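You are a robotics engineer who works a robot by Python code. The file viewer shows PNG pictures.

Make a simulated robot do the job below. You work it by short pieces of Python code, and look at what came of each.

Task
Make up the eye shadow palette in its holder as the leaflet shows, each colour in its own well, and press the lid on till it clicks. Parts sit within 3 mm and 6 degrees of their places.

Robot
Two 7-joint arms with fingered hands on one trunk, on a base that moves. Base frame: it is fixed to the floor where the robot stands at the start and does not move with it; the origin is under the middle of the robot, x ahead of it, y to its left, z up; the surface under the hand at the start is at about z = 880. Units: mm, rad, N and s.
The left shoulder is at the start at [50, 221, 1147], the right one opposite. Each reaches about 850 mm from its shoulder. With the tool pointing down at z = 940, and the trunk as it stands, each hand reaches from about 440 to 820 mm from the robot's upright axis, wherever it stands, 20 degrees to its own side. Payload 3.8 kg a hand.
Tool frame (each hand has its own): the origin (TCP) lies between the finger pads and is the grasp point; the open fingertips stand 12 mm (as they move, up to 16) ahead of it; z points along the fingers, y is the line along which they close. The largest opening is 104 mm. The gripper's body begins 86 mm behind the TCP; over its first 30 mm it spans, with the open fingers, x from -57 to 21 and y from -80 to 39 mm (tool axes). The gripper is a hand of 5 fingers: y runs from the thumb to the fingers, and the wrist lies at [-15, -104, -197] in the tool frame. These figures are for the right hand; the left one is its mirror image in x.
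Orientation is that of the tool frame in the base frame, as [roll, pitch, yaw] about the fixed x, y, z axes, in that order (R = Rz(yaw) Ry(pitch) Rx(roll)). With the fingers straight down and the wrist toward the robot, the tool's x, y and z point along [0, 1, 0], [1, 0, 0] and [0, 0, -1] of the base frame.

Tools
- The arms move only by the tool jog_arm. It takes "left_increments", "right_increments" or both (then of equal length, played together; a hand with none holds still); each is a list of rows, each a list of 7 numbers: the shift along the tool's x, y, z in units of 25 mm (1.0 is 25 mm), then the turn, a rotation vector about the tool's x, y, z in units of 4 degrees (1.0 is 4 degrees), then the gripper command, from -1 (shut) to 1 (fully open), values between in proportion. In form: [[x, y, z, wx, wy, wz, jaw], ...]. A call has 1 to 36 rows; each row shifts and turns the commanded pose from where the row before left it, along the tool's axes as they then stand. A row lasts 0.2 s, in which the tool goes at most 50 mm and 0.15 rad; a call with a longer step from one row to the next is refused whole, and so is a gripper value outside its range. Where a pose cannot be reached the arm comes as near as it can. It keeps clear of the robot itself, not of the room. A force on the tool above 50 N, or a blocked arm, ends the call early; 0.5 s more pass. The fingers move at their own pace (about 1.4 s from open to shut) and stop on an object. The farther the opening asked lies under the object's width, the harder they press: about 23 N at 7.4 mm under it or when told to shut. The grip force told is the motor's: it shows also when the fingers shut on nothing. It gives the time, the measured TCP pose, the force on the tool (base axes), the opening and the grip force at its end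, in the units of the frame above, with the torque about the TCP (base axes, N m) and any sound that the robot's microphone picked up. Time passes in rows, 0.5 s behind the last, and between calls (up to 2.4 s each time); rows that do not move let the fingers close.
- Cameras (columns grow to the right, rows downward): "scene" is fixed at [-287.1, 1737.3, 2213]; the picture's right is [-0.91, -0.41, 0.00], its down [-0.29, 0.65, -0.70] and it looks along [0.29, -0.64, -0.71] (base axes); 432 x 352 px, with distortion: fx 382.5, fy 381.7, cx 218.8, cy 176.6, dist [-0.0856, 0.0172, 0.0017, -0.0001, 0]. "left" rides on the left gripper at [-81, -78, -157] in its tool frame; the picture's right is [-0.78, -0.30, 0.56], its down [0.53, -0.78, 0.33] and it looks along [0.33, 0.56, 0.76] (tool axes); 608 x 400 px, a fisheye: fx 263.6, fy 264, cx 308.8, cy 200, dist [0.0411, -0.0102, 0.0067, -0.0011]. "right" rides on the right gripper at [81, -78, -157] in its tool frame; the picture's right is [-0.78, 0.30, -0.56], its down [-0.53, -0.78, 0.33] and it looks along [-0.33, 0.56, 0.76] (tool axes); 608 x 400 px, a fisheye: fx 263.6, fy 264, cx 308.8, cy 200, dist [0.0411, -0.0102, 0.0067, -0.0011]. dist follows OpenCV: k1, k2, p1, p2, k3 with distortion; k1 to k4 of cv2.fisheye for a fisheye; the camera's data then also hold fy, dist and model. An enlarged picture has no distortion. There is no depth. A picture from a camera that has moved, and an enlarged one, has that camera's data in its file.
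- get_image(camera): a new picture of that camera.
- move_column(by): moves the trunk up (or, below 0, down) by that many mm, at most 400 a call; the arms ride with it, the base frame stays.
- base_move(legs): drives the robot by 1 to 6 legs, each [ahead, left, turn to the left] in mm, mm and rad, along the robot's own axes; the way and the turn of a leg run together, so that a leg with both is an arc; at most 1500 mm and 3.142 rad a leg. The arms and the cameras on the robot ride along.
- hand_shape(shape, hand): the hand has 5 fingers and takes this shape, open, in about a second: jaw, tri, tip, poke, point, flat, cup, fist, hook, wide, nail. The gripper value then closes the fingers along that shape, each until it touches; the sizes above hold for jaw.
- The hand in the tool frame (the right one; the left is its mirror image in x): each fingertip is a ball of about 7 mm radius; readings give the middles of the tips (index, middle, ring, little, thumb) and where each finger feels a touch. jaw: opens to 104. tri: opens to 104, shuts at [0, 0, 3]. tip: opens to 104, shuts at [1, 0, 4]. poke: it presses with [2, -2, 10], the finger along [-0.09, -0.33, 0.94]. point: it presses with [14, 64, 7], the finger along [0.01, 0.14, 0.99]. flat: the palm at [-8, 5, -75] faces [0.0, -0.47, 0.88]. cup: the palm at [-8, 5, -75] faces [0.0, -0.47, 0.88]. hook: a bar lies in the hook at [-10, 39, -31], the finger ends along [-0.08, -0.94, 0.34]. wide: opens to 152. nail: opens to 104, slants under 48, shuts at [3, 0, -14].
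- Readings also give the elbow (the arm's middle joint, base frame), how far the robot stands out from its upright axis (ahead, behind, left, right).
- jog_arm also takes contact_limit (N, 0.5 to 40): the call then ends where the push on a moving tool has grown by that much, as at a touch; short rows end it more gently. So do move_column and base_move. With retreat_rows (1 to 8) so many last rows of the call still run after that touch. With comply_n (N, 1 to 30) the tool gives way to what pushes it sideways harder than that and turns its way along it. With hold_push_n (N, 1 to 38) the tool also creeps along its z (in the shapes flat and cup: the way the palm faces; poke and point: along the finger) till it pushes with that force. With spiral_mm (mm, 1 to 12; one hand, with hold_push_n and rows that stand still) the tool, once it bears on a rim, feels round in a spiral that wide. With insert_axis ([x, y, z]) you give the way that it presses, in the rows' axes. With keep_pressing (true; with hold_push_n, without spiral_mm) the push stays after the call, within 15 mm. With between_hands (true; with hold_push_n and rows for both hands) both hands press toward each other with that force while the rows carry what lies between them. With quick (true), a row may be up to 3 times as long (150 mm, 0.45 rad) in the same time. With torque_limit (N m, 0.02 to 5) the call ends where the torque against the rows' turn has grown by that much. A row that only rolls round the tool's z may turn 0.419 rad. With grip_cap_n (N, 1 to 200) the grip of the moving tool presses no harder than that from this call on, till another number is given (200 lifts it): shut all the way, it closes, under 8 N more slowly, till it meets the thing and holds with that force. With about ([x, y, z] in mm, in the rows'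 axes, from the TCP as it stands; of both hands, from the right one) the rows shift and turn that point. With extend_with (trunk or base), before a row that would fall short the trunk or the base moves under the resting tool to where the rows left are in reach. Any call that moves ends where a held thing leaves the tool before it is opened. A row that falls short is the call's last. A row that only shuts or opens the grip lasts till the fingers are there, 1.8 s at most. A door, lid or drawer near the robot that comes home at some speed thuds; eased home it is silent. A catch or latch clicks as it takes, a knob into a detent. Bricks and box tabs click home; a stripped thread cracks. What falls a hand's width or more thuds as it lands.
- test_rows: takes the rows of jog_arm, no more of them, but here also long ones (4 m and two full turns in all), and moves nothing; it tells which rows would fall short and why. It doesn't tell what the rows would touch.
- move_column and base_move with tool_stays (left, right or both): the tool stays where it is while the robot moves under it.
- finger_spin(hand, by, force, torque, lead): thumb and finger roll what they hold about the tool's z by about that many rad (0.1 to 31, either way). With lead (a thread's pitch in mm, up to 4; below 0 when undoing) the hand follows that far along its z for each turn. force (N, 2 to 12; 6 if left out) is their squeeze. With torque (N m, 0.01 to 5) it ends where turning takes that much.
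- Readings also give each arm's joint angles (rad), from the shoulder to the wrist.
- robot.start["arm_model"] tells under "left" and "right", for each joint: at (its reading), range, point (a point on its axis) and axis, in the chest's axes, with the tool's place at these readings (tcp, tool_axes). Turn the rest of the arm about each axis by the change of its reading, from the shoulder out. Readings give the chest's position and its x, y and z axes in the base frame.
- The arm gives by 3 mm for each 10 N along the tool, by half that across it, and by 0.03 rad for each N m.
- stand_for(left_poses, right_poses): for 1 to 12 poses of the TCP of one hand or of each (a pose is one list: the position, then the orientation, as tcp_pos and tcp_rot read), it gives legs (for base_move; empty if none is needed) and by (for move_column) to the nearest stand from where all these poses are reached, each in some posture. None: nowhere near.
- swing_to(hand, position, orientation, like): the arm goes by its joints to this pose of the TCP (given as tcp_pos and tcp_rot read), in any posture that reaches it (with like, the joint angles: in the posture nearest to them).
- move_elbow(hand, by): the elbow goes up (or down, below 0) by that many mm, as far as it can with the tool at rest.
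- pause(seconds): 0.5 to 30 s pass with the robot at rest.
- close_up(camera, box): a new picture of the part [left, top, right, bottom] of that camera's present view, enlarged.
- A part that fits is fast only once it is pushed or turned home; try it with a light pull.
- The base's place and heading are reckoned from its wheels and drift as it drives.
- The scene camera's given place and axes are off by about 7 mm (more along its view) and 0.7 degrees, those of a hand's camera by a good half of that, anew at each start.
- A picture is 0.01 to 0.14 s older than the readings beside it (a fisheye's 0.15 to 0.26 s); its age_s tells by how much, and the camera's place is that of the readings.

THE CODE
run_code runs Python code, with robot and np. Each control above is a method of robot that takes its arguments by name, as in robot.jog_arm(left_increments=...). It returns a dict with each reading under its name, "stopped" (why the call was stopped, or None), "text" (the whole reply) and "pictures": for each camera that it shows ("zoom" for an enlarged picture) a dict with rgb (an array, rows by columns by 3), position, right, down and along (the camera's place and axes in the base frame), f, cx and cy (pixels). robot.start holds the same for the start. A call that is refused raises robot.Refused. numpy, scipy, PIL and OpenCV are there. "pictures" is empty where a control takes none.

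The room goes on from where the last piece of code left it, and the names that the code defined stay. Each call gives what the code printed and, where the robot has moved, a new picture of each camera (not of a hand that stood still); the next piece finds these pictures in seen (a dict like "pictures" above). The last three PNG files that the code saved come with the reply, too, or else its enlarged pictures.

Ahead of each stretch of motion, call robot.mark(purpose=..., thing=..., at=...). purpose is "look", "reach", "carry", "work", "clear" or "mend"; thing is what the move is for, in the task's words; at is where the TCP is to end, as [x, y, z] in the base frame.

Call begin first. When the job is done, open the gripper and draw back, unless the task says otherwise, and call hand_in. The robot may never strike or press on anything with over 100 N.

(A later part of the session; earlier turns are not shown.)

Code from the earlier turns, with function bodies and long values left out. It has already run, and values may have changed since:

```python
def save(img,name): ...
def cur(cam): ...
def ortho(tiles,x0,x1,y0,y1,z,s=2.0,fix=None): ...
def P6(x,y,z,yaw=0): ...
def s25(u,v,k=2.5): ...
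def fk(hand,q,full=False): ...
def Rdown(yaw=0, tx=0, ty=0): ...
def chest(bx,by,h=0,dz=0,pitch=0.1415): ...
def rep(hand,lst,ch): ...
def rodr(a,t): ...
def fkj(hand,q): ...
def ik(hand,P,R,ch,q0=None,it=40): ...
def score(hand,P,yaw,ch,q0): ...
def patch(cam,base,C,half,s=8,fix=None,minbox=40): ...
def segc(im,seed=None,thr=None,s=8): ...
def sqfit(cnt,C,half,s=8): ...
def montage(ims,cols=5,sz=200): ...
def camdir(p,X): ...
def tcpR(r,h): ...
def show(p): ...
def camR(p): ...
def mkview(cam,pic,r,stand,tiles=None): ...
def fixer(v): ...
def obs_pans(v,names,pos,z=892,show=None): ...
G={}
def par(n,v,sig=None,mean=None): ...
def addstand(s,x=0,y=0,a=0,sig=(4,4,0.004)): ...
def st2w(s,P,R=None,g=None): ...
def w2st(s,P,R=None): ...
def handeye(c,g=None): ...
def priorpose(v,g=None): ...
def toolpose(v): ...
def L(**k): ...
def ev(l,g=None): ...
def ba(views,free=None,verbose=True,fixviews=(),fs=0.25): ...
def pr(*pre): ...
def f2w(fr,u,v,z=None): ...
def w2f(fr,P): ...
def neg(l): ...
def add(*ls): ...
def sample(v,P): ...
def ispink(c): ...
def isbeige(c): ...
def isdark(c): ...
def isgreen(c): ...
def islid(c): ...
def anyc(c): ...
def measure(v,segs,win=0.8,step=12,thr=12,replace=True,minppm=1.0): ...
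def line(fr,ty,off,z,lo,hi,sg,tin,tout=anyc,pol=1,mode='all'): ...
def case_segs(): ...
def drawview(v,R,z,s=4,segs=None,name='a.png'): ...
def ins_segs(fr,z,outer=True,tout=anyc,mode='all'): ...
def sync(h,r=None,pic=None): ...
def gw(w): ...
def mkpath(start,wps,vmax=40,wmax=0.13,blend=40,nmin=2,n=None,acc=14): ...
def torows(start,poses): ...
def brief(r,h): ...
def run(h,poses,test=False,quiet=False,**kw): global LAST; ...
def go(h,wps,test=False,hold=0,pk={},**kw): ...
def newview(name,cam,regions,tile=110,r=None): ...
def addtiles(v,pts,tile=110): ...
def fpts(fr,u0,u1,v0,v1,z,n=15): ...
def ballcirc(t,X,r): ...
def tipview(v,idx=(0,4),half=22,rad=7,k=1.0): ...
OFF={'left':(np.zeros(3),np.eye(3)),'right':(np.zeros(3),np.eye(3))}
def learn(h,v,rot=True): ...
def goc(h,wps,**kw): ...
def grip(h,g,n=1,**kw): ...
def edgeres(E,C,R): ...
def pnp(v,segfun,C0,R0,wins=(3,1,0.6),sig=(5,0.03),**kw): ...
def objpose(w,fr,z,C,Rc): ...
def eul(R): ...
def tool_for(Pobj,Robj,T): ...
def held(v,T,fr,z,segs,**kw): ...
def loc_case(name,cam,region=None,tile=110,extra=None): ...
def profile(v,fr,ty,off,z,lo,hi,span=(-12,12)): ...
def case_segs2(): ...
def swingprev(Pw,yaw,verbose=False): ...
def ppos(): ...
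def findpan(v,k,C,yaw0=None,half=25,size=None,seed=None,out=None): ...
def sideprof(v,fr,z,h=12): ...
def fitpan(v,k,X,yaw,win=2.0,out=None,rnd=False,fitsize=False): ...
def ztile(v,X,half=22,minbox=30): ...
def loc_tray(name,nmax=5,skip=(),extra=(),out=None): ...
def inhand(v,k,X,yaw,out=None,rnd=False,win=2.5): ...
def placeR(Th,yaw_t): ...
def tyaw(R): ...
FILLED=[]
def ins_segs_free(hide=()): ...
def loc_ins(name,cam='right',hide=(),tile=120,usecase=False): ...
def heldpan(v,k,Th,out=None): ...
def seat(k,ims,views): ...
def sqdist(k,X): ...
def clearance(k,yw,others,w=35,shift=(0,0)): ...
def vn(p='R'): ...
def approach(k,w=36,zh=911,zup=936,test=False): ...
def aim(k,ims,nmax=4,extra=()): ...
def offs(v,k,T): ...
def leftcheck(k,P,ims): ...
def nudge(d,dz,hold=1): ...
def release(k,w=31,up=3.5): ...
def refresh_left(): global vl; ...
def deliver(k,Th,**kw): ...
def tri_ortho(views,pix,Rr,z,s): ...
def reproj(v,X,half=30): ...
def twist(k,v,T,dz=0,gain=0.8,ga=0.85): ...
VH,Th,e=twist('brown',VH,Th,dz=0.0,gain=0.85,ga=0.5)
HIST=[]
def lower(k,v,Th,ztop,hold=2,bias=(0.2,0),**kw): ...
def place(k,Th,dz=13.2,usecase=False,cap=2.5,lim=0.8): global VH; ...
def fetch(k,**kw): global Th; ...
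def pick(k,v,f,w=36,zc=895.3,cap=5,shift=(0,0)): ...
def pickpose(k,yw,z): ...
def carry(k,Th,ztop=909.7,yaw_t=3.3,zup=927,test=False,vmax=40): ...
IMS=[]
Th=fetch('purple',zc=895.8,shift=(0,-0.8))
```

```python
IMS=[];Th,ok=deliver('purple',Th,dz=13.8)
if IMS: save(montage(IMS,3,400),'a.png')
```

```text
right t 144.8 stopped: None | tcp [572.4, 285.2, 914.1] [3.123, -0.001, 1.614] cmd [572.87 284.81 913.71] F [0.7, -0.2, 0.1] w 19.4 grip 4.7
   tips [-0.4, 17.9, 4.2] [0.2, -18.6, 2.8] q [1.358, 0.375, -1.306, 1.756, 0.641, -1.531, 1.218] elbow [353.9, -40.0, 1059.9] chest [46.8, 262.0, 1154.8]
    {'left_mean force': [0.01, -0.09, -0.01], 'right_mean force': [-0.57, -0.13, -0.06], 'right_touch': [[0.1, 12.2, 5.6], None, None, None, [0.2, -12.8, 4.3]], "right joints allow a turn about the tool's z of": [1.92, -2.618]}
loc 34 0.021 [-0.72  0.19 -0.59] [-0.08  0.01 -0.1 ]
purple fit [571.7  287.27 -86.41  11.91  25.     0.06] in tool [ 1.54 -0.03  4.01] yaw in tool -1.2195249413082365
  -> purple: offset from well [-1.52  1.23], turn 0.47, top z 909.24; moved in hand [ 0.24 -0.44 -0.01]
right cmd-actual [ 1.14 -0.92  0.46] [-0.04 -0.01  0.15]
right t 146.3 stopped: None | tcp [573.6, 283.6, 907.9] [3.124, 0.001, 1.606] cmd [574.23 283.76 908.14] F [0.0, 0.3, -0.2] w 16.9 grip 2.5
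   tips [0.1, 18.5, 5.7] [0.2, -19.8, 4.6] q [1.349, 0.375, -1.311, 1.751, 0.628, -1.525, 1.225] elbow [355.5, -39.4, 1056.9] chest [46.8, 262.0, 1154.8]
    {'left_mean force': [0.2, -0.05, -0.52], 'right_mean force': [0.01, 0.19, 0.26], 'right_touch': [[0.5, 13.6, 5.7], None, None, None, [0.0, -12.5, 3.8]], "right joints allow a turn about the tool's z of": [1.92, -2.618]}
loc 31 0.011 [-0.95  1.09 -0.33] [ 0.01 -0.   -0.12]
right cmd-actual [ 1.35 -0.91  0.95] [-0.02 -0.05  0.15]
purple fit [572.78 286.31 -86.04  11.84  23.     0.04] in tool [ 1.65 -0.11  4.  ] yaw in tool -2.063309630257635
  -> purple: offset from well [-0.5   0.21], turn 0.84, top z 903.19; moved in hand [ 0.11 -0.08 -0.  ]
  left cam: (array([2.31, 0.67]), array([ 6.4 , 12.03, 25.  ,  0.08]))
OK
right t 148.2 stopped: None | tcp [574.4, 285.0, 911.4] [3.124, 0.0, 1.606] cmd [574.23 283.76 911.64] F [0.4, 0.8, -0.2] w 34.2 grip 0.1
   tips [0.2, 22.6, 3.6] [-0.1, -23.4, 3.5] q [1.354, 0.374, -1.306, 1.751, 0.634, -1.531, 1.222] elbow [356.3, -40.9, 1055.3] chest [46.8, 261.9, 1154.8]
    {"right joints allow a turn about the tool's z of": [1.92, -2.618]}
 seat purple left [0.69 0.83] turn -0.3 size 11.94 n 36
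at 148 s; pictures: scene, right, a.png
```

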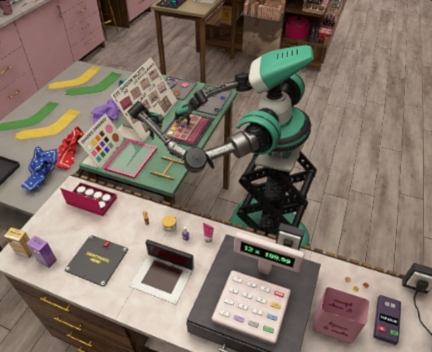

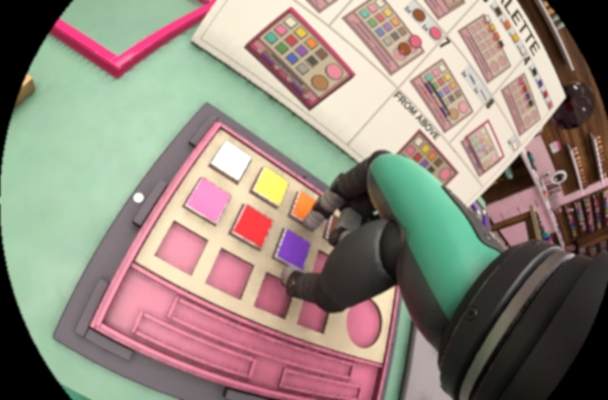

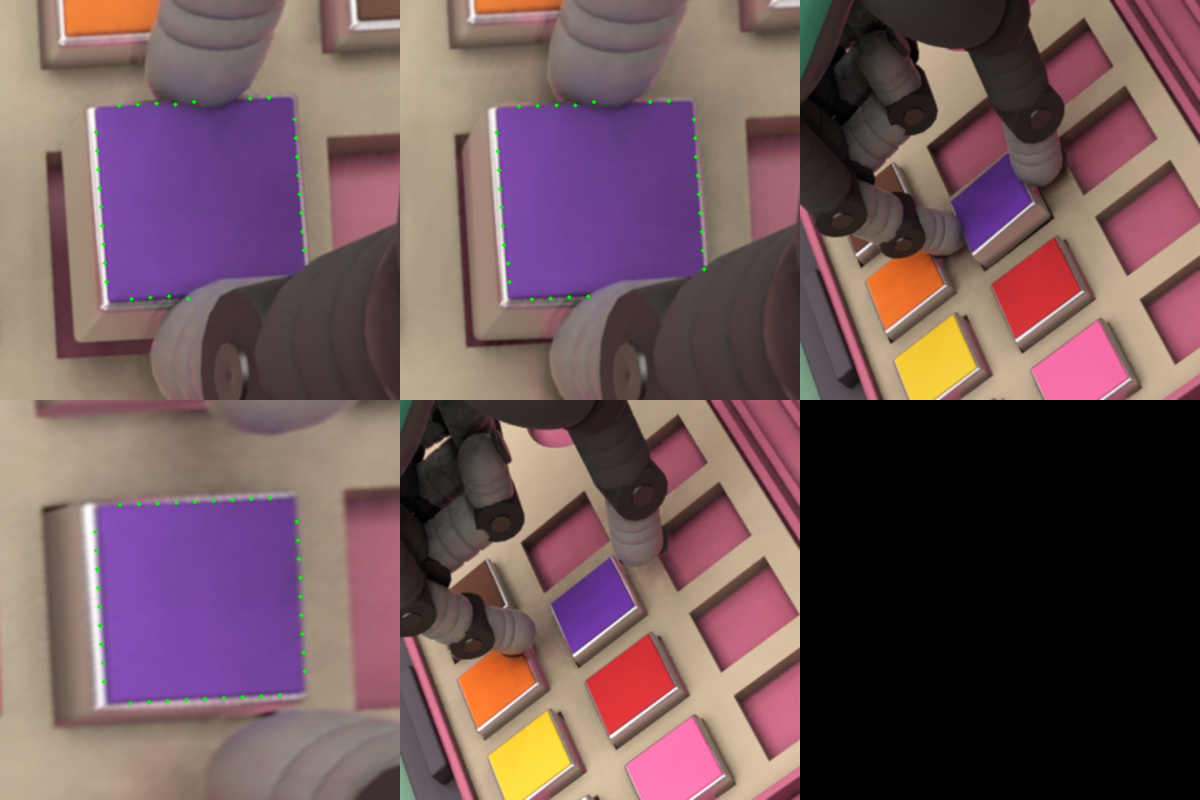

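```python
FILLED.append('purple');MEANOFF=np.array([0.7,-0.8]);TX=-0.6
approach('black',test=True)
IMS=[];Th=fetch('black',zc=895.4)
if IMS: save(montage(IMS,3,400),'a.png')
```

```text
19 every row is in reach
right fingertips at the last pose, as now bent (base frame): [[475.0, 76.0, 907.0], [485.0, 49.0, 958.0], [502.0, 46.0, 966.0], [514.0, 46.0, 972.0], [477.0, 29.0, 908.0]]
right t 152.1 stopped: None | tcp [476.3, 53.5, 910.9] [3.126, -0.002, -3.102] cmd [477.08  52.44 911.  ] F [-0.1, 0.2, 0.3] w 36.1 grip 0.0
   tips [-0.1, 24.9, 4.4] [-0.3, -25.9, 2.7] q [1.155, 1.173, -1.035, 1.85, 1.943, -1.292, -1.058] elbow [211.4, -216.8, 1089.1] chest [46.3, 262.6, 1152.7]
    {'left_mean force': [0.13, -0.19, 0.09], 'right_mean force': [-0.12, -0.01, 0.11], "right joints allow a turn about the tool's z of": [3.491, -2.269]}
loc: no pans
black seen [476.24  53.03   2.65  11.91  34.     0.01] vs map [-0.34  0.61]
right cmd-actual [ 0.76 -0.85  0.56] [-0.29 -0.13  0.13]
right t 153.4 stopped: None | tcp [477.0, 53.0, 896.1] [3.128, 0.0, -3.102] cmd [477.5   52.2  895.54] F [-0.1, 1.1, 2.8] w 36.3 grip 0.1
   tips [-0.1, 24.9, 4.4] [-0.3, -25.9, 2.7] q [1.152, 1.168, -1.077, 1.834, 1.936, -1.258, -1.084] elbow [210.3, -218.2, 1090.3] chest [46.5, 261.7, 1155.1]
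    {'right_touch': [None, None, None, None, [4.1, -28.9, 11.9]], "right joints allow a turn about the tool's z of": [3.491, -2.269]}
right t 154.9 stopped: None | tcp [477.1, 52.8, 896.5] [3.132, 0.0, -3.102] cmd [477.5   52.2  895.54] F [0.4, -0.1, 2.6] w 20.4 grip 5.3
   tips [-0.3, 17.7, 4.6] [-0.5, -19.3, 2.7] q [1.154, 1.168, -1.077, 1.834, 1.932, -1.26, -1.08] elbow [210.3, -218.2, 1090.3] chest [46.6, 261.5, 1155.1]
    {'left_mean force': [-0.17, 0.19, 0.06], 'right_mean force': [-0.1, -0.56, 3.36], 'right_touch': [[-0.2, 12.8, 4.7], None, None, None, [0.7, -14.5, 5.6]], "right joints allow a turn about the tool's z of": [3.491, -2.269]}
loc: no pans
black fit [475.93  52.16   2.79  11.93  29.     0.01] in tool [ 0.93 -0.35  2.94] yaw in tool -0.5177595635906869
at 155 s; pictures: scene, right, a.png
```

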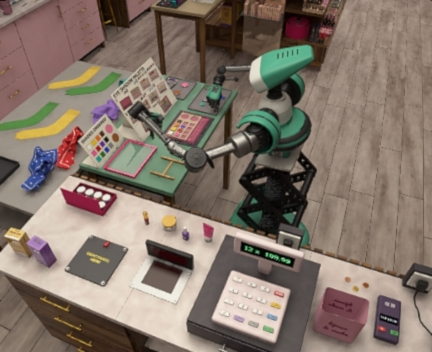

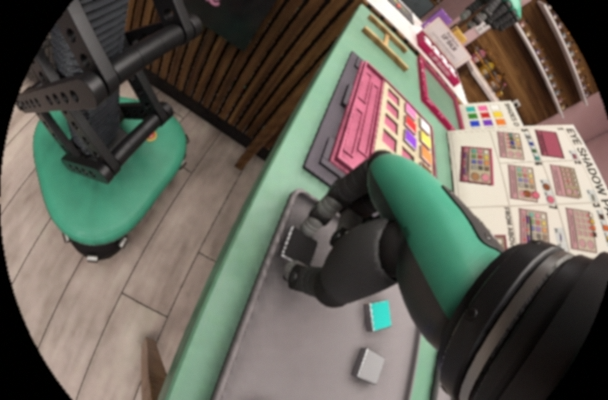

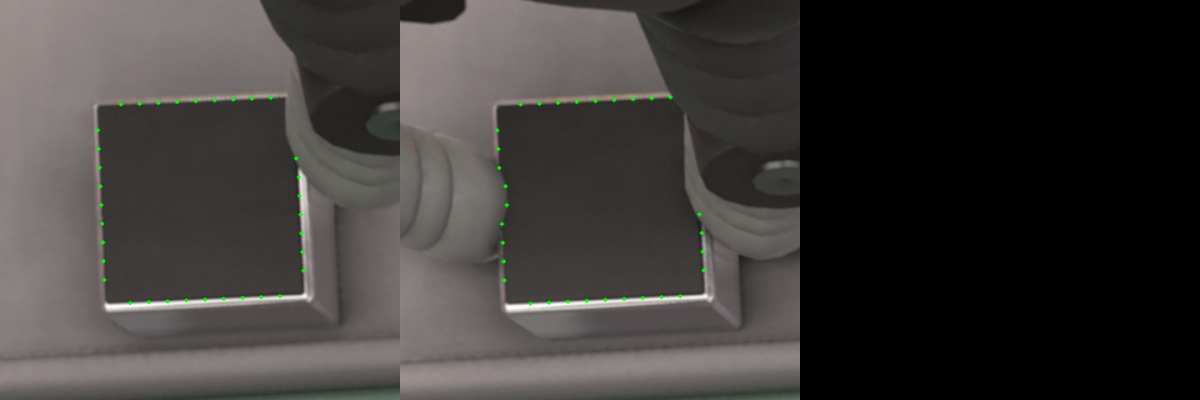

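```python
def setz(T,z):
    c=handeye('right')[0];return (c+(T[0]-c)*(z-c[2])/(T[0][2]-c[2]),T[1])
Th=setz(Th,3.5)
IMS=[];Th,ok=deliver('black',Th,dz=13.6)
if IMS: save(montage(IMS,3,400),'a.png')
```

```text
right t 159.2 stopped: None | tcp [576.1, 249.0, 912.1] [3.134, -0.004, 1.614] cmd [575.38 248.53 913.2 ] F [-0.5, -0.6, 0.0] w 20.6 grip 4.5
   tips [0.2, 17.0, 4.1] [-0.5, -19.3, 2.7] q [1.354, 0.489, -1.297, 1.815, 0.681, -1.492, 1.187] elbow [343.5, -73.1, 1061.5] chest [47.3, 262.2, 1154.3]
    {'left_mean force': [0.06, -0.04, 0.11], 'right_mean force': [-0.01, 0.29, 0.09], 'right_touch': [[-0.4, 13.4, 3.7], None, None, None, [0.1, -12.3, 3.6]], "right joints allow a turn about the tool's z of": [2.269, -2.793]}
loc 33 0.02 [-1.5   0.17  0.33] [-0.03  0.   -0.05]
black fit [574.73 250.35 -86.87  11.91  27.     0.05] in tool [ 0.92 -0.13  3.5 ] yaw in tool -0.703816593102232
  -> black: offset from well [-0.51  1.2 ], turn 0.00, top z 908.81; moved in hand [ 0.27 -0.05  0.  ]
right cmd-actual [ 0.5  -0.89  0.9 ] [-0.19 -0.13  0.18]
right t 160.3 stopped: None | tcp [575.7, 249.1, 906.8] [3.134, -0.002, 1.614] cmd [576.26 247.43 908.2 ] F [-0.2, 0.1, 0.0] w 21.6 grip 2.9
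   tips [0.2, 18.1, 4.0] [0.3, -19.8, 3.5] q [1.346, 0.492, -1.302, 1.812, 0.674, -1.482, 1.187] elbow [342.0, -73.0, 1060.9] chest [47.3, 262.1, 1154.3]
    {'left_mean force': [-0.09, -0.13, 0.07], 'right_mean force': [-0.03, -0.48, -0.34], 'right_touch': [[-0.3, 13.2, 3.9], None, None, None, [0.6, -12.8, 2.9]], "right joints allow a turn about the tool's z of": [2.269, -2.793]}
loc 30 0.04 [-1.16 -0.24 -0.05] [ 0.04  0.01 -0.04]
right cmd-actual [ 1.17 -0.65  1.46] [-0.15 -0.13  0.17]
black fit [574.82 248.77 -87.04  11.94  30.     0.05] in tool [ 0.69 -0.27  3.5 ] yaw in tool -0.5318990522164597
  -> black: offset from well [-0.51 -0.39], turn -0.16, top z 903.24; moved in hand [-0.23 -0.14 -0.  ]
  left cam: (array([1.51, 0.3 ]), array([ 4.66, 12.01, 28.  ,  0.13]))
OK
right t 162.2 stopped: None | tcp [577.2, 248.7, 911.7] [3.132, -0.002, 1.616] cmd [576.26 247.43 911.7 ] F [-0.3, 0.2, 0.5] w 32.0 grip 0.2
   tips [-1.1, 25.4, 3.1] [-0.3, -24.1, 3.4] q [1.351, 0.49, -1.297, 1.813, 0.677, -1.489, 1.185] elbow [342.7, -72.4, 1062.1] chest [47.3, 262.1, 1154.3]
    {'right_touch': [[2.2, 27.0, 11.8], None, None, None, None], "right joints allow a turn about the tool's z of": [2.269, -2.793]}
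 seat black left [1.27 0.97] turn 1.4 size 11.89 n 36
at 162 s; pictures: scene, right, a.png
```

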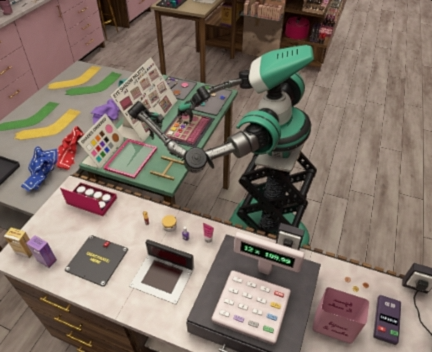

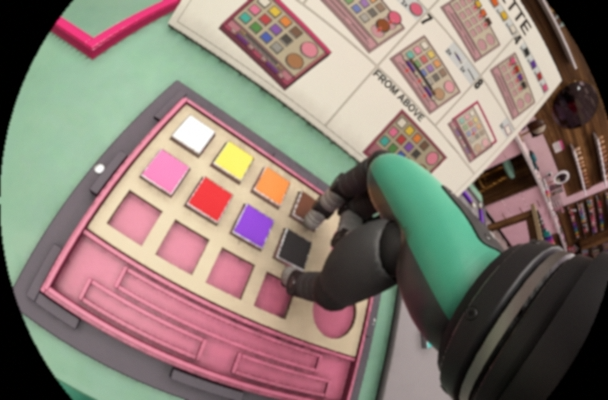

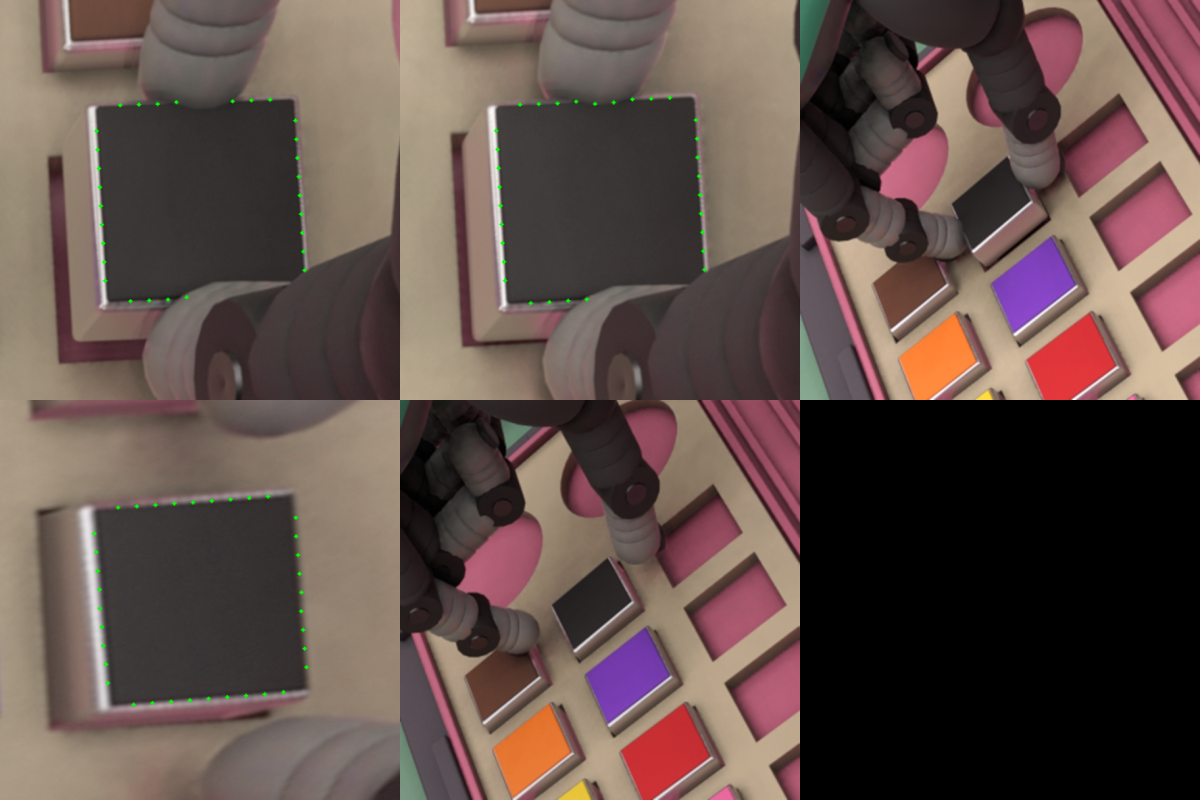

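```python
FILLED.append('black');MEANOFF=np.array([0.4,-0.8])
_isf=ins_segs_free
def ins_segs_free(hide=()):
    z={'zi1':1}
    return _isf(hide)+[line('ins1',0,{'iU':-1},z,-108,108,-1,isbeige,anyc,1,'any'),line('ins1',1,{'iV':1},z,-58,58,1,isbeige,anyc,1,'any'),line('ins1',1,{'iV':-1},z,-58,58,-1,isbeige,anyc,1,'crease'),line('ins1',0,{'iU':1},z,-108,108,1,isbeige,anyc,1,'sil')]
IMS=[]
r=approach('teal');refresh_left()
v,f=aim('teal',IMS)
if f is not None: Th=pick('teal',v,f,zc=895.5)
if IMS: save(montage(IMS,3,400),'a.png')
```

```text
right t 164.8 stopped: None | tcp [574.5, 36.3, 910.4] [3.135, -0.002, 2.077] cmd [575.4   36.84 911.  ] F [0.7, 0.4, 0.6] w 34.7 grip 0.1
   tips [-0.6, 24.3, 3.8] [-0.6, -26.3, 2.7] q [1.243, 1.155, -1.145, 1.897, 1.257, -0.981, 0.23] elbow [222.6, -216.8, 1095.1] chest [47.3, 262.0, 1153.8]
    {'left_mean force': [0.15, 0.19, 0.01], 'right_mean force': [0.03, 0.17, -0.54], "right joints allow a turn about the tool's z of": [2.793, -2.967]}
left loc 140 0.102 [-0.62  0.33 -0.25]
insert moved [1.01 0.09] 0.13 in case [21.45 -0.13] 73
loc: no pans
teal seen [575.16  36.98  28.88  11.88  35.     0.07] vs map [-0.  -0.3]
right cmd-actual [0.88 0.72 0.97] [ 0.01 -0.25 -0.1 ]
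right t 165.9 stopped: None | tcp [575.2, 37.7, 896.3] [3.135, -0.002, 2.077] cmd [576.28  37.26 895.74] F [-0.4, 0.2, 2.7] w 34.8 grip 0.0
   tips [-0.6, 24.3, 3.8] [-0.6, -26.3, 2.7] q [1.218, 1.145, -1.155, 1.883, 1.236, -0.955, 0.23] elbow [216.9, -213.5, 1089.6] chest [47.1, 262.1, 1153.8]
    {'right_touch': [None, None, None, None, [3.3, -30.3, 12.8]], "right joints allow a turn about the tool's z of": [2.793, -2.967]}
right t 167.6 stopped: None | tcp [574.8, 37.5, 896.1] [3.135, -0.002, 2.077] cmd [576.28  37.26 895.74] F [-0.1, -0.7, 2.2] w 21.4 grip 4.6
   tips [0.5, 17.4, 3.9] [0.5, -19.6, 2.8] q [1.218, 1.147, -1.155, 1.885, 1.236, -0.956, 0.23] elbow [220.6, -214.2, 1092.4] chest [47.0, 262.1, 1153.8]
    {'left_mean force': [0.09, 0.09, -0.2], 'right_mean force': [-0.72, -0.23, 3.47], 'right_touch': [[-0.4, 12.1, 4.2], None, None, None, [0.6, -17.2, 7.1]], "right joints allow a turn about the tool's z of": [2.793, -2.967]}
loc: no pans
teal fit [574.76  37.68  29.02  11.89  28.     0.05] in tool [ 0.32 -0.71  3.09] yaw in tool -0.014015631651062677
at 168 s; pictures: scene, right, a.png
```

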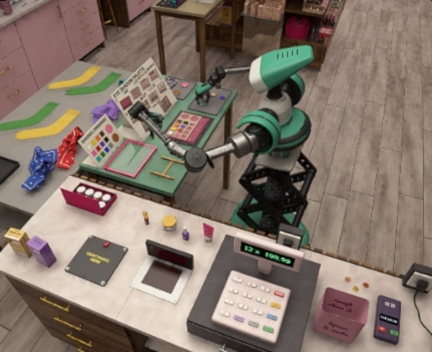

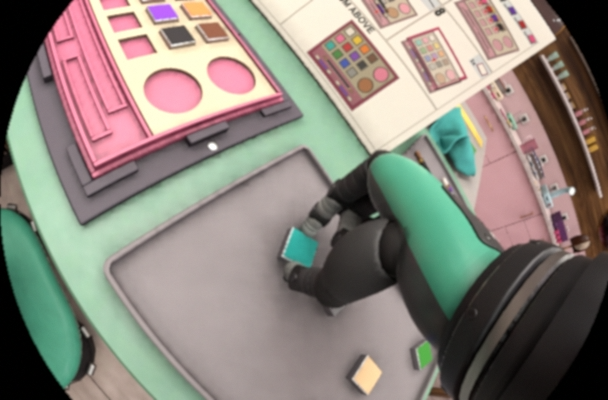

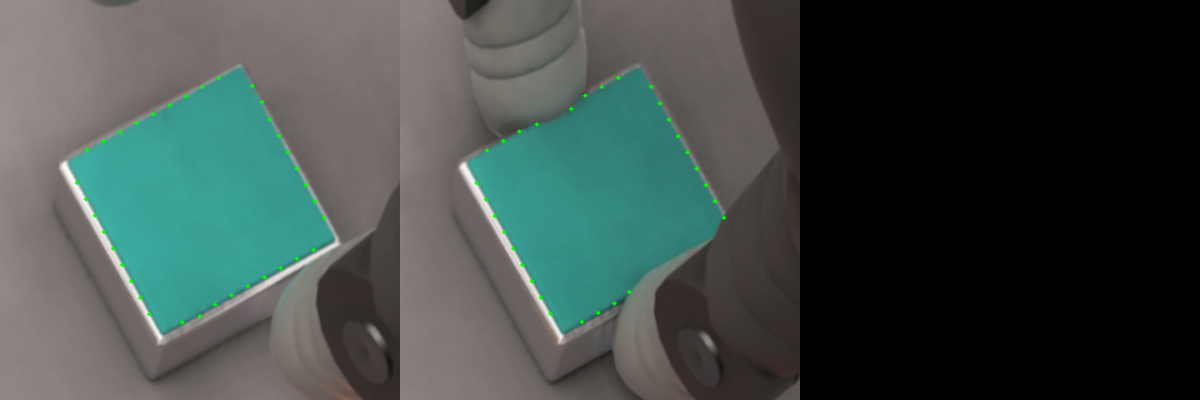

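```python
Th=setz(Th,3.4)
IMS=[];Th,ok=deliver('teal',Th,dz=13.6)
if IMS: save(montage(IMS,3,400),'a.png')
```

```text
right t 171.2 stopped: None | tcp [532.7, 358.3, 913.9] [3.134, -0.004, 1.63] cmd [532.67 357.8  913.1 ] F [-0.1, 0.5, -0.2] w 21.1 grip 5.1
   tips [0.5, 17.4, 3.9] [0.5, -19.6, 2.8] q [1.375, 0.178, -1.36, 1.705, 0.614, -1.614, 1.33] elbow [366.5, 15.4, 1060.1] chest [47.4, 262.2, 1153.8]
    {'left_mean force': [0.25, 0.12, -0.15], 'right_mean force': [-0.16, -0.3, -0.59], 'right_touch': [[-0.4, 12.6, 3.3], None, None, None, [-0.5, -13.8, 3.9]], "right joints allow a turn about the tool's z of": [1.571, -2.618]}
loc 35 0.027 [0.22 0.52 0.13] [ 0.02 -0.   -0.02]
teal fit [532.77 359.55   3.34  11.88  27.     0.06] in tool [ 0.28 -0.39  3.4 ] yaw in tool 0.034855453661975844
  -> teal: offset from well [0.73 1.57], turn 0.08, top z 909.54; moved in hand [0.12 0.17 0.  ]
right cmd-actual [-0.48 -1.48  0.16] [-0.14  0.05 -0.13]
right t 172.3 stopped: None | tcp [533.3, 358.0, 907.0] [3.132, -0.004, 1.63] cmd [532.71 356.67 907.76] F [0.0, -0.2, -0.4] w 20.2 grip 3.2
   tips [0.5, 17.4, 3.9] [0.5, -19.6, 2.8] q [1.367, 0.182, -1.367, 1.705, 0.604, -1.606, 1.332] elbow [364.3, 15.1, 1055.2] chest [47.4, 262.2, 1153.8]
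    {'left_mean force': [-0.28, 0.16, -0.04], 'right_mean force': [0.14, 0.12, 0.19], 'right_touch': [[0.0, 11.4, 3.3], None, None, None, [-0.1, -14.2, 3.0]], "right joints allow a turn about the tool's z of": [1.571, -2.618]}
loc 36 0.034 [-0.02 -0.07  1.13] [-0.04  0.05 -0.01]
right cmd-actual [-0.28 -1.37  0.13] [-0.09  0.12 -0.22]
teal fit [532.67 358.63   3.84  11.86  28.     0.06] in tool [ 0.6  -0.31  3.4 ] yaw in tool -0.45654187131535195
  -> teal: offset from well [0.58 0.66], turn 0.58, top z 904.22; moved in hand [0.32 0.07 0.  ]
  left cam: (array([ 0.37, -0.88]), array([ 4.62, 12.08, 25.  ,  0.1 ]))
OK
right t 174.2 stopped: None | tcp [533.3, 357.5, 911.5] [3.132, -0.004, 1.63] cmd [532.71 356.67 911.26] F [-0.2, -0.1, 1.8] w 34.1 grip 0.0
   tips [-0.8, 26.5, 4.7] [-1.2, -24.8, 3.4] q [1.37, 0.182, -1.36, 1.707, 0.609, -1.613, 1.33] elbow [366.1, 17.8, 1056.6] chest [47.4, 262.1, 1153.8]
    {'right_touch': [[2.9, 28.8, 12.7], None, None, None, None], "right joints allow a turn about the tool's z of": [1.571, -2.618]}
 seat teal left [0.18 0.45] turn 0.1 size 11.87 n 29
at 174 s; pictures: scene, right, a.png
```

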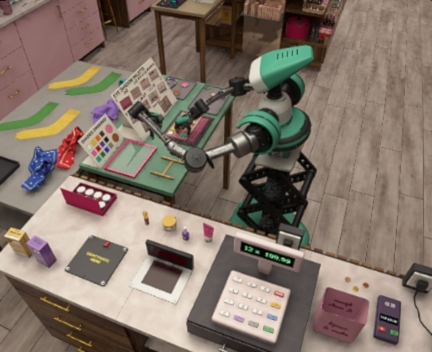

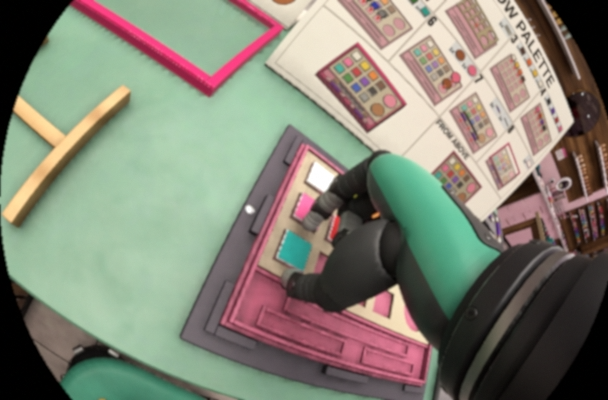

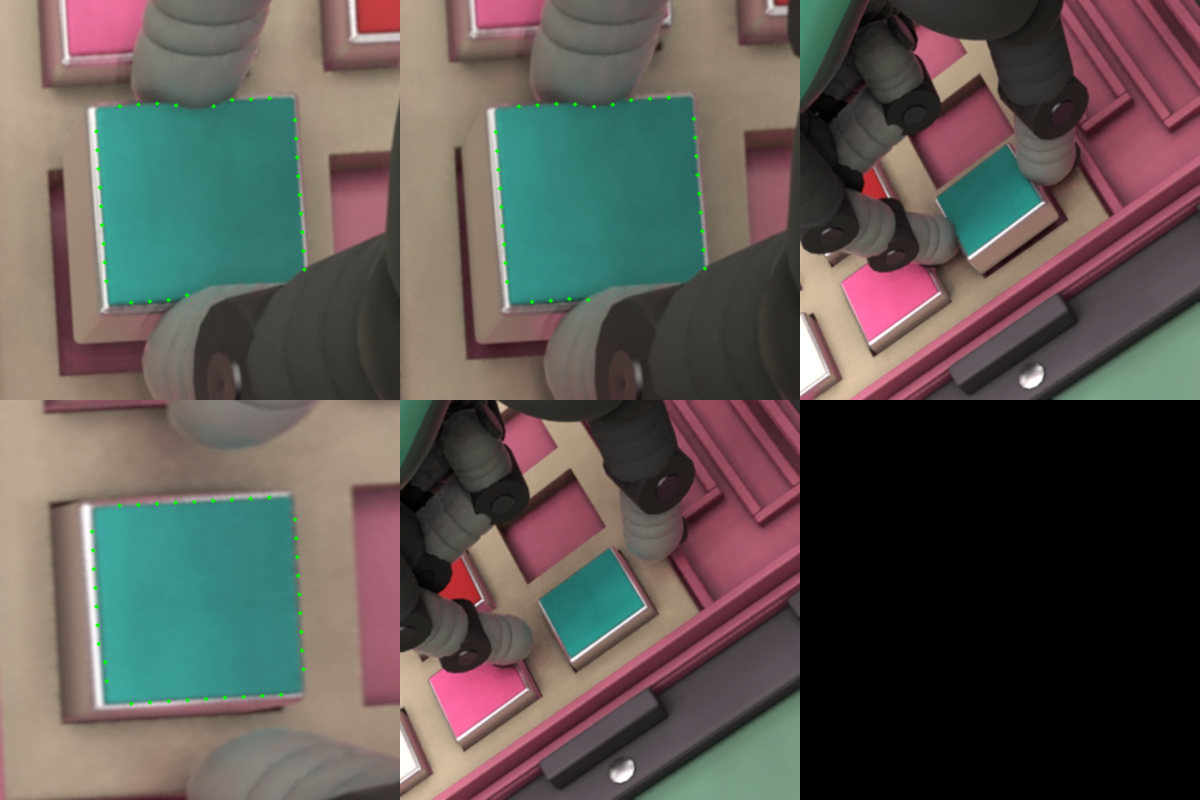

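```python
FILLED.append('teal')
_rel=release
def release(k,w=29,up=5): return _rel(k,w,up)
approach('green',test=True)
IMS=[];Th=fetch('green',zc=895.5,shift=(0,-1.5))
if IMS: save(montage(IMS,3,400),'a.png')
```

```text
19 every row is in reach
right fingertips at the last pose, as now bent (base frame): [[639.0, -113.0, 907.0], [632.0, -144.0, 964.0], [646.0, -154.0, 971.0], [656.0, -160.0, 976.0], [617.0, -160.0, 907.0]]
right t 178.2 stopped: None | tcp [627.9, -137.8, 910.1] [3.128, 0.001, 2.688] cmd [ 627.77 -137.14  911.  ] F [-0.1, 0.2, 0.1] w 32.3 grip 0.1
   tips [0.5, 25.3, 5.6] [-0.2, -27.5, 2.9] q [1.316, 0.942, -0.965, 0.93, 1.838, -1.419, -1.236] elbow [270.2, -180.6, 1092.2] chest [46.7, 261.6, 1153.3]
    {'left_mean force': [0.22, -0.27, 0.01], 'right_mean force': [-0.03, -0.39, 0.13], "right joints allow a turn about the tool's z of": [3.491, -0.349]}
loc ['beige', 'blue', 'grey'] shift [-0.75 -0.92 -0.14] res 0.05 tool [ 627.   -138.46  909.86]
green seen [ 627.12 -137.14  -25.83   11.97   36.      0.  ] vs map [-0.21 -0.21]
right cmd-actual [0.77 1.31 1.14] [-0.12  0.12  0.18]
right t 179.1 stopped: None | tcp [628.6, -135.6, 896.4] [3.128, 0.003, 2.685] cmd [ 628.99 -134.69  895.78] F [-1.2, 0.2, 3.1] w 32.5 grip 0.1
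   tips [0.5, 25.3, 5.6] [-0.2, -27.5, 2.9] q [1.293, 0.93, -0.963, 0.922, 1.836, -1.398, -1.248] elbow [269.1, -179.3, 1086.3] chest [46.7, 261.6, 1153.4]
    {'right_touch': [None, None, None, None, [4.0, -30.3, 12.0]], "right joints allow a turn about the tool's z of": [3.491, -0.349]}
right t 180.0 stopped: None | tcp [628.3, -134.8, 896.0] [3.127, 0.003, 2.686] cmd [ 628.99 -134.69  895.78] F [0.5, 0.2, 3.6] w 20.5 grip 5.3
   tips [0.0, 15.7, 3.8] [-0.2, -22.3, 3.2] q [1.292, 0.929, -0.962, 0.92, 1.836, -1.396, -1.25] elbow [272.7, -177.5, 1082.6] chest [46.4, 262.1, 1153.3]
    {'left_mean force': [0.27, 0.15, -0.18], 'right_mean force': [0.06, 0.15, 4.11], 'right_touch': [[0.7, 14.1, 8.4], None, None, None, [1.6, -19.1, 6.3]], "right joints allow a turn about the tool's z of": [3.491, -0.349]}
loc ['beige', 'blue', 'grey'] shift [-0.06 -0.54  0.82] res 0.08 tool [ 629.05 -134.68  896.44]
green fit [ 627.75 -135.69  -25.15   11.95   30.      0.05] in tool [ 0.73 -1.52  3.48] yaw in tool -0.9492221137911656
at 180 s; pictures: scene, right, a.png
```

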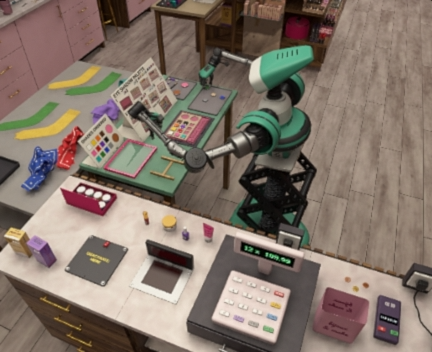

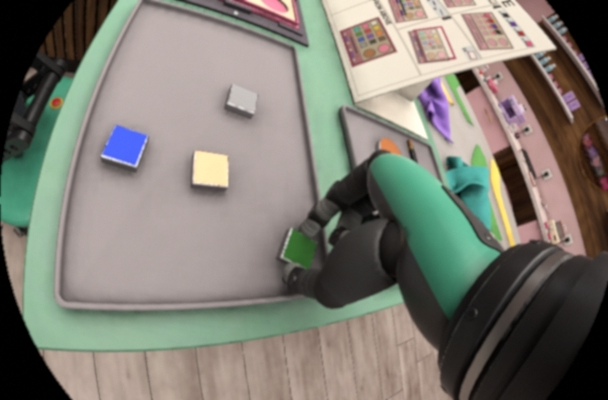

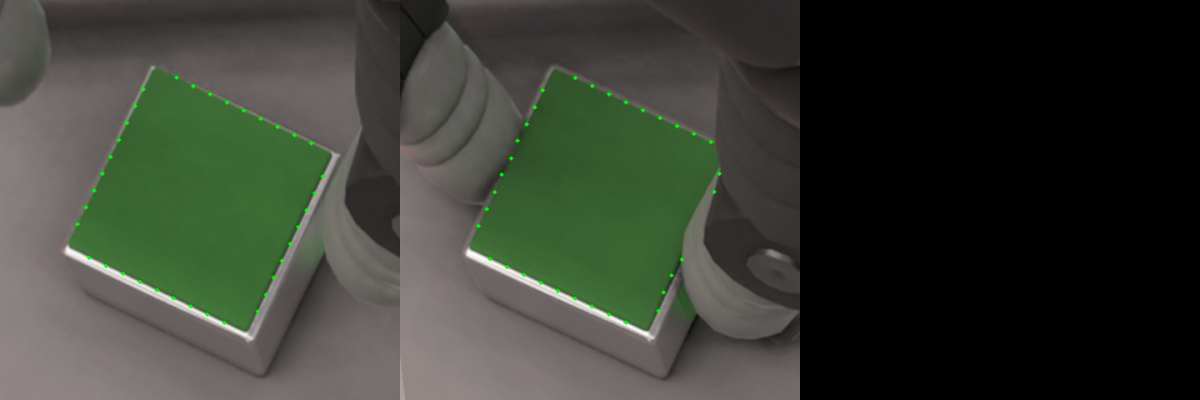

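```python
def place(k,Th,dz=13.2,usecase=False,cap=2.5,lim=0.8,slip=2.6):
    global VH
    v=loc_ins(vn(),hide=[k],usecase=usecase)
    T=heldpan(v,k,Th,IMS)
    if np.linalg.norm(T[0]-Th[0])>slip: print('SLIPPED?');VH=v;return T,False
    ztop=G['zi1']+dz-T[0][2]
    r=lower(k,v,T,ztop,grip_cap_n=cap)
    v=loc_ins(vn(),hide=[k],usecase=usecase);VH=v
    learn('right',v);HIST[-1].append(OFF['right'][0].copy())
    T=heldpan(v,k,T,IMS);d,a,P=offs(v,k,T);leftcheck(k,P,IMS)
    ok=np.abs(d-[0.1,0]).max()+abs(a)*0.22<lim and P[2]<ztop+1.2
    print('OK' if ok else 'NOT YET')
    return T,ok
IMS=[];Th,ok=deliver('green',Th,dz=13.6)
if IMS: save(montage(IMS,3,400),'a.png')
```

```text
right t 184.4 stopped: None | tcp [535.9, 319.8, 912.3] [3.126, 0.005, 1.612] cmd [535.73 320.34 913.2 ] F [-0.2, -0.3, 0.0] w 21.5 grip 5.4
   tips [0.6, 14.9, 3.9] [0.0, -21.1, 3.3] q [1.351, 0.288, -1.335, 1.798, 0.607, -1.621, 1.312] elbow [358.2, -15.7, 1055.7] chest [46.9, 262.7, 1153.6]
    {'left_mean force': [-0.21, 0.32, 0.11], 'right_mean force': [-0.01, -0.26, 0.25], 'right_touch': [[0.1, 10.3, 4.6], None, None, None, [0.6, -15.1, 3.1]], "right joints allow a turn about the tool's z of": [2.094, -2.967]}
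loc 34 0.029 [-0.96  0.26 -0.24] [ 0.14 -0.23 -0.26]
green fit [534.43 321.5  -87.65  11.95  28.     0.04] in tool [ 0.41 -1.94  3.47] yaw in tool -0.2447902551017762
  -> green: offset from well [0.23 0.49], turn -0.91, top z 908.71; moved in hand [-0.33 -0.42 -0.01]
right cmd-actual [-0.59 -0.84  0.99] [-0.03  0.28  0.2 ]
right t 185.9 stopped: None | tcp [538.3, 319.7, 906.4] [3.125, 0.004, 1.621] cmd [536.28 319.9  908.29] F [1.1, -0.2, 0.5] w 17.5 grip 2.4
   tips [0.5, 15.9, 5.6] [0.0, -21.1, 3.3] q [1.342, 0.293, -1.34, 1.798, 0.6, -1.607, 1.306] elbow [354.5, -17.4, 1050.8] chest [46.9, 262.6, 1153.6]
    {'left_mean force': [0.11, -0.03, -0.1], 'right_mean force': [0.06, 0.05, -0.01], 'right_touch': [[-0.2, 11.0, 5.4], None, None, None, [1.7, -16.9, 4.8]], "right joints allow a turn about the tool's z of": [2.094, -2.967]}
loc 33 0.025 [-1.67  0.46  0.53] [-0.04  0.05  0.01]
right cmd-actual [-0.67 -0.58  1.21] [0.09 0.06 0.33]
green fit [534.86 321.22 -87.27  11.9   29.     0.05] in tool [ 0.86 -2.1   3.47] yaw in tool 0.1572266769021553
  -> green: offset from well [0.64 0.19], turn -0.52, top z 903.57; moved in hand [ 0.46 -0.16 -0.  ]
  left cam: (array([-0.06,  0.  ]), array([ 2.8 , 12.14, 26.  ,  0.09]))
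OK
right t 187.8 stopped: None | tcp [537.6, 321.3, 912.9] [3.125, 0.004, 1.621] cmd [536.28 319.9  913.29] F [-0.7, -0.1, 1.0] w 31.1 grip 0.1
   tips [-0.1, 24.9, 5.0] [0.3, -25.2, 3.7] q [1.349, 0.293, -1.333, 1.801, 0.607, -1.616, 1.302] elbow [356.1, -13.3, 1052.1] chest [47.1, 262.7, 1153.6]
    {"right joints allow a turn about the tool's z of": [2.094, -2.967]}
 seat green left [-0.05  0.52] turn -0.3 size 11.92 n 27
at 188 s; pictures: scene, right, a.png
```

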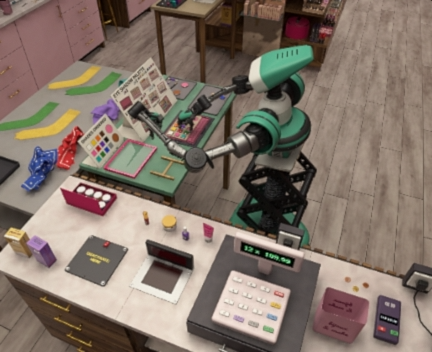

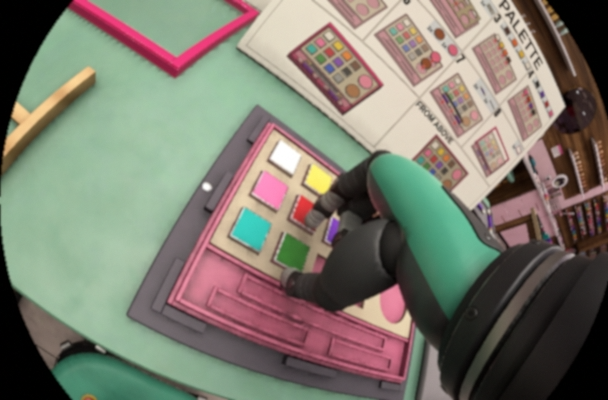

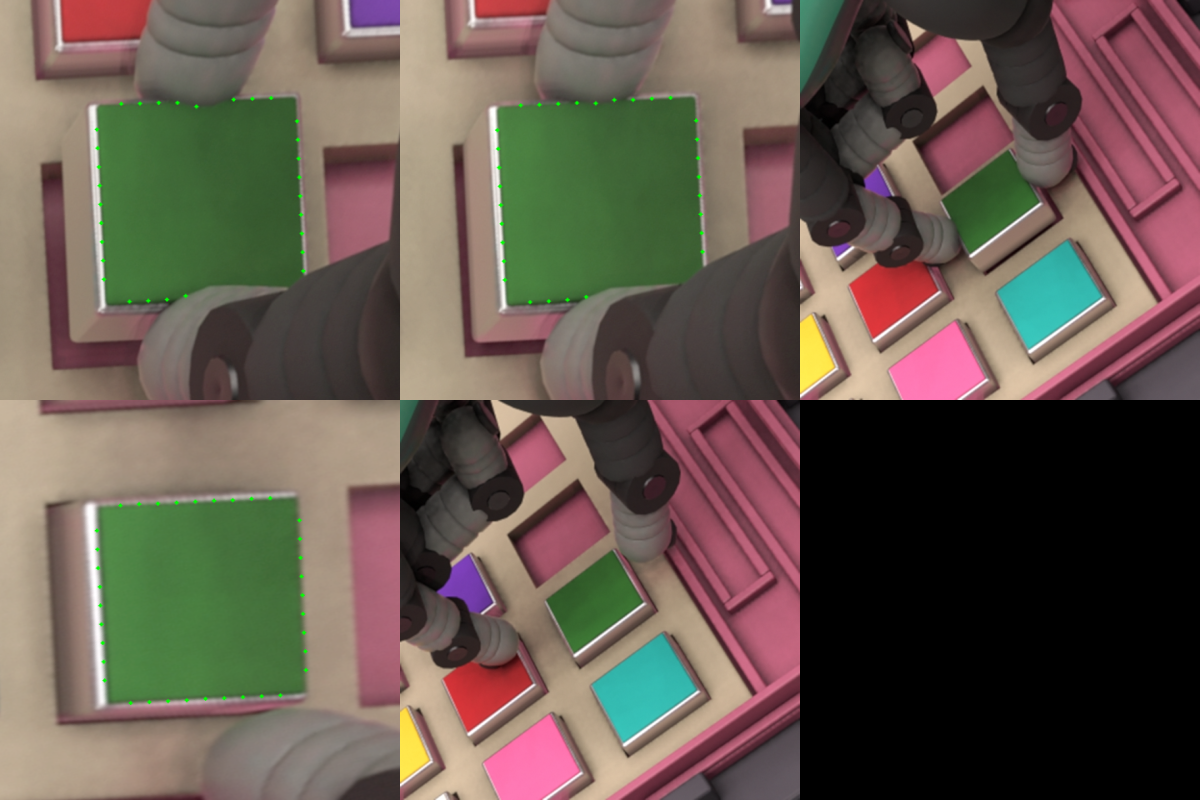

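```python
FILLED.append('green');MEANOFF=np.array([0.0,-0.8])
approach('blue',test=True)
IMS=[];Th=fetch('blue',zc=895.5)
if IMS: save(montage(IMS,3,400),'a.png')
```

```text
18 every row is in reach
right fingertips at the last pose, as now bent (base frame): [[501.0, -53.0, 905.0], [506.0, -84.0, 962.0], [522.0, -88.0, 969.0], [533.0, -91.0, 975.0], [494.0, -103.0, 907.0]]
right t 191.5 stopped: None | tcp [498.0, -77.7, 911.0] [3.13, -0.006, 3.0] cmd [498.08 -78.17 911.  ] F [-0.2, -0.2, -0.1] w 31.6 grip 0.1
   tips [-0.1, 24.9, 5.0] [0.3, -25.2, 3.7] q [1.143, 1.332, -1.031, 1.611, 2.068, -1.337, -1.262] elbow [170.9, -236.6, 1112.3] chest [47.1, 261.6, 1155.0]
    {'left_mean force': [0.3, 0.16, -0.05], 'right_mean force': [0.09, 0.28, 0.04], "right joints allow a turn about the tool's z of": [3.665, -2.094]}
loc: no pans
blue seen [497.64 -76.61  -7.71  11.95  33.     0.02] vs map [0.06 1.49]
right cmd-actual [ 0.02 -0.68  0.78] [-0.11 -0.33  0.31]
right t 192.5 stopped: None | tcp [497.4, -79.0, 897.0] [3.13, -0.005, 2.999] cmd [498.16 -77.36 895.7 ] F [0.3, -0.3, 5.8] w 31.6 grip 0.0
   tips [-0.1, 24.9, 5.0] [0.3, -25.2, 3.7] q [1.119, 1.325, -1.038, 1.604, 2.061, -1.311, -1.278] elbow [173.2, -235.1, 1110.8] chest [46.7, 261.9, 1155.1]
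    {'right_touch': [None, None, None, None, [4.2, -29.3, 11.9]], "right joints allow a turn about the tool's z of": [3.665, -2.094]}
right t 193.4 stopped: None | tcp [496.9, -79.2, 897.1] [3.132, -0.004, 3.005] cmd [498.16 -77.36 895.7 ] F [-0.5, -1.8, 4.7] w 19.5 grip 4.5
   tips [-0.5, 16.2, 3.8] [0.4, -20.9, 2.3] q [1.121, 1.323, -1.037, 1.606, 2.058, -1.316, -1.283] elbow [173.8, -235.9, 1110.3] chest [46.6, 261.8, 1155.0]
    {'left_mean force': [0.24, -0.05, -0.05], 'right_mean force': [0.0, -0.59, 5.39], 'right_touch': [[-0.5, 11.6, 5.9], None, None, None, [2.1, -19.3, 9.0]], "right joints allow a turn about the tool's z of": [3.665, -2.094]}
loc: no pans
blue fit [496.5  -79.71  -7.37  11.88  32.     0.06] in tool [ 0.73 -1.47  3.37] yaw in tool -0.4542667988080211
at 193 s; pictures: scene, right, a.png
```

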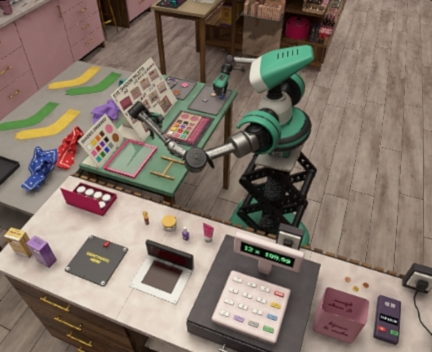

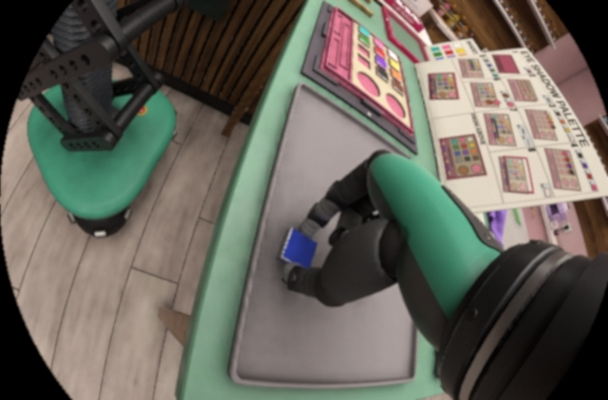

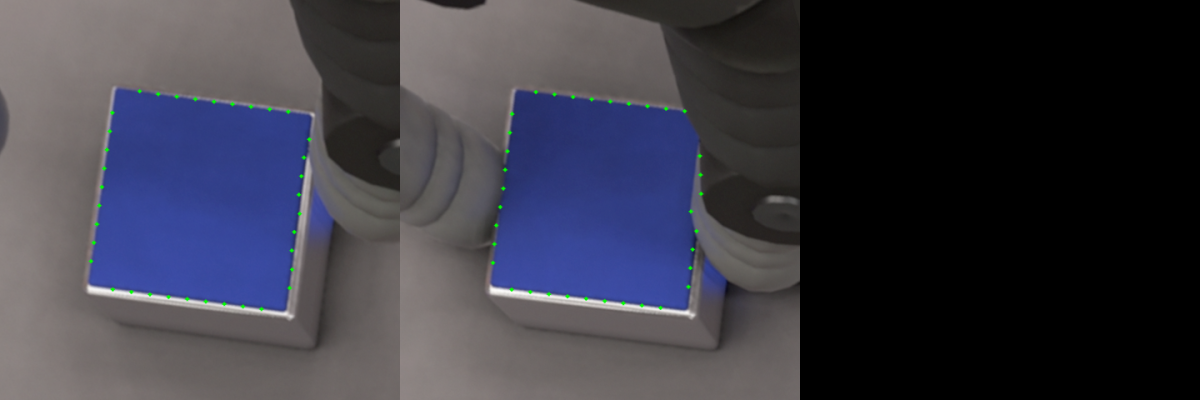

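```python
Th=setz(Th,3.5)
IMS=[];Th,ok=deliver('blue',Th,dz=13.6)
if IMS: save(montage(IMS,3,400),'a.png')
```

```text
right t 197.6 stopped: None | tcp [536.7, 283.7, 912.5] [3.136, -0.008, 1.622] cmd [537.74 283.45 913.21] F [0.0, -0.7, 0.1] w 18.2 grip 4.9
   tips [0.3, 15.1, 4.7] [-0.3, -19.6, 3.3] q [1.339, 0.417, -1.318, 1.885, 0.644, -1.583, 1.281] elbow [346.3, -53.0, 1054.1] chest [47.3, 261.8, 1154.5]
    {'left_mean force': [0.02, -0.03, -0.04], 'right_mean force': [0.34, -0.15, -0.25], 'right_touch': [[-0.1, 12.8, 4.1], None, None, None, [-0.2, -13.6, 4.3]], "right joints allow a turn about the tool's z of": [2.094, -3.665]}
loc 35 0.006 [ 0.1   0.37 -0.  ] [-0.06  0.11 -0.01]
blue fit [536.32 284.54 -86.43  11.87  26.     0.06] in tool [ 0.58 -1.23  3.5 ] yaw in tool -0.6478443847346114
  -> blue: offset from well [0.02 0.48], turn 0.32, top z 908.11; moved in hand [-0.09  0.18  0.  ]
right cmd-actual [ 0.17 -0.55  1.6 ] [-0.16 -0.35 -0.12]
right t 199.1 stopped: None | tcp [538.1, 282.6, 906.7] [3.136, -0.007, 1.613] cmd [537.85 282.8  908.62] F [-0.2, -0.1, 0.1] w 18.9 grip 2.7
   tips [0.0, 17.0, 4.0] [0.5, -20.0, 2.8] q [1.332, 0.419, -1.321, 1.881, 0.634, -1.581, 1.288] elbow [348.7, -51.8, 1050.4] chest [47.4, 261.7, 1154.5]
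    {'left_mean force': [-0.24, 0.45, 0.11], 'right_mean force': [-0.39, 0.17, -0.03], 'right_touch': [[0.0, 11.6, 4.8], None, None, None, [1.4, -13.9, 4.2]], "right joints allow a turn about the tool's z of": [2.094, -3.665]}
loc 36 0.019 [-0.68  0.26  0.11] [-0.03  0.05  0.04]
right cmd-actual [-0.01  0.06  1.02] [-0.13 -0.29  0.03]
blue fit [536.83 283.68 -90.21  11.86  27.     0.05] in tool [ 0.96 -1.    3.5 ] yaw in tool 2.662136086915609
  -> blue: offset from well [ 0.48 -0.4 ], turn -3.47, top z 904.10; moved in hand [0.39 0.23 0.  ]
  left cam: (array([0.06, 0.25]), array([-0.14, 11.95, 27.  ,  0.09]))
NOT YET
at 199 s; pictures: scene, right, a.png
```

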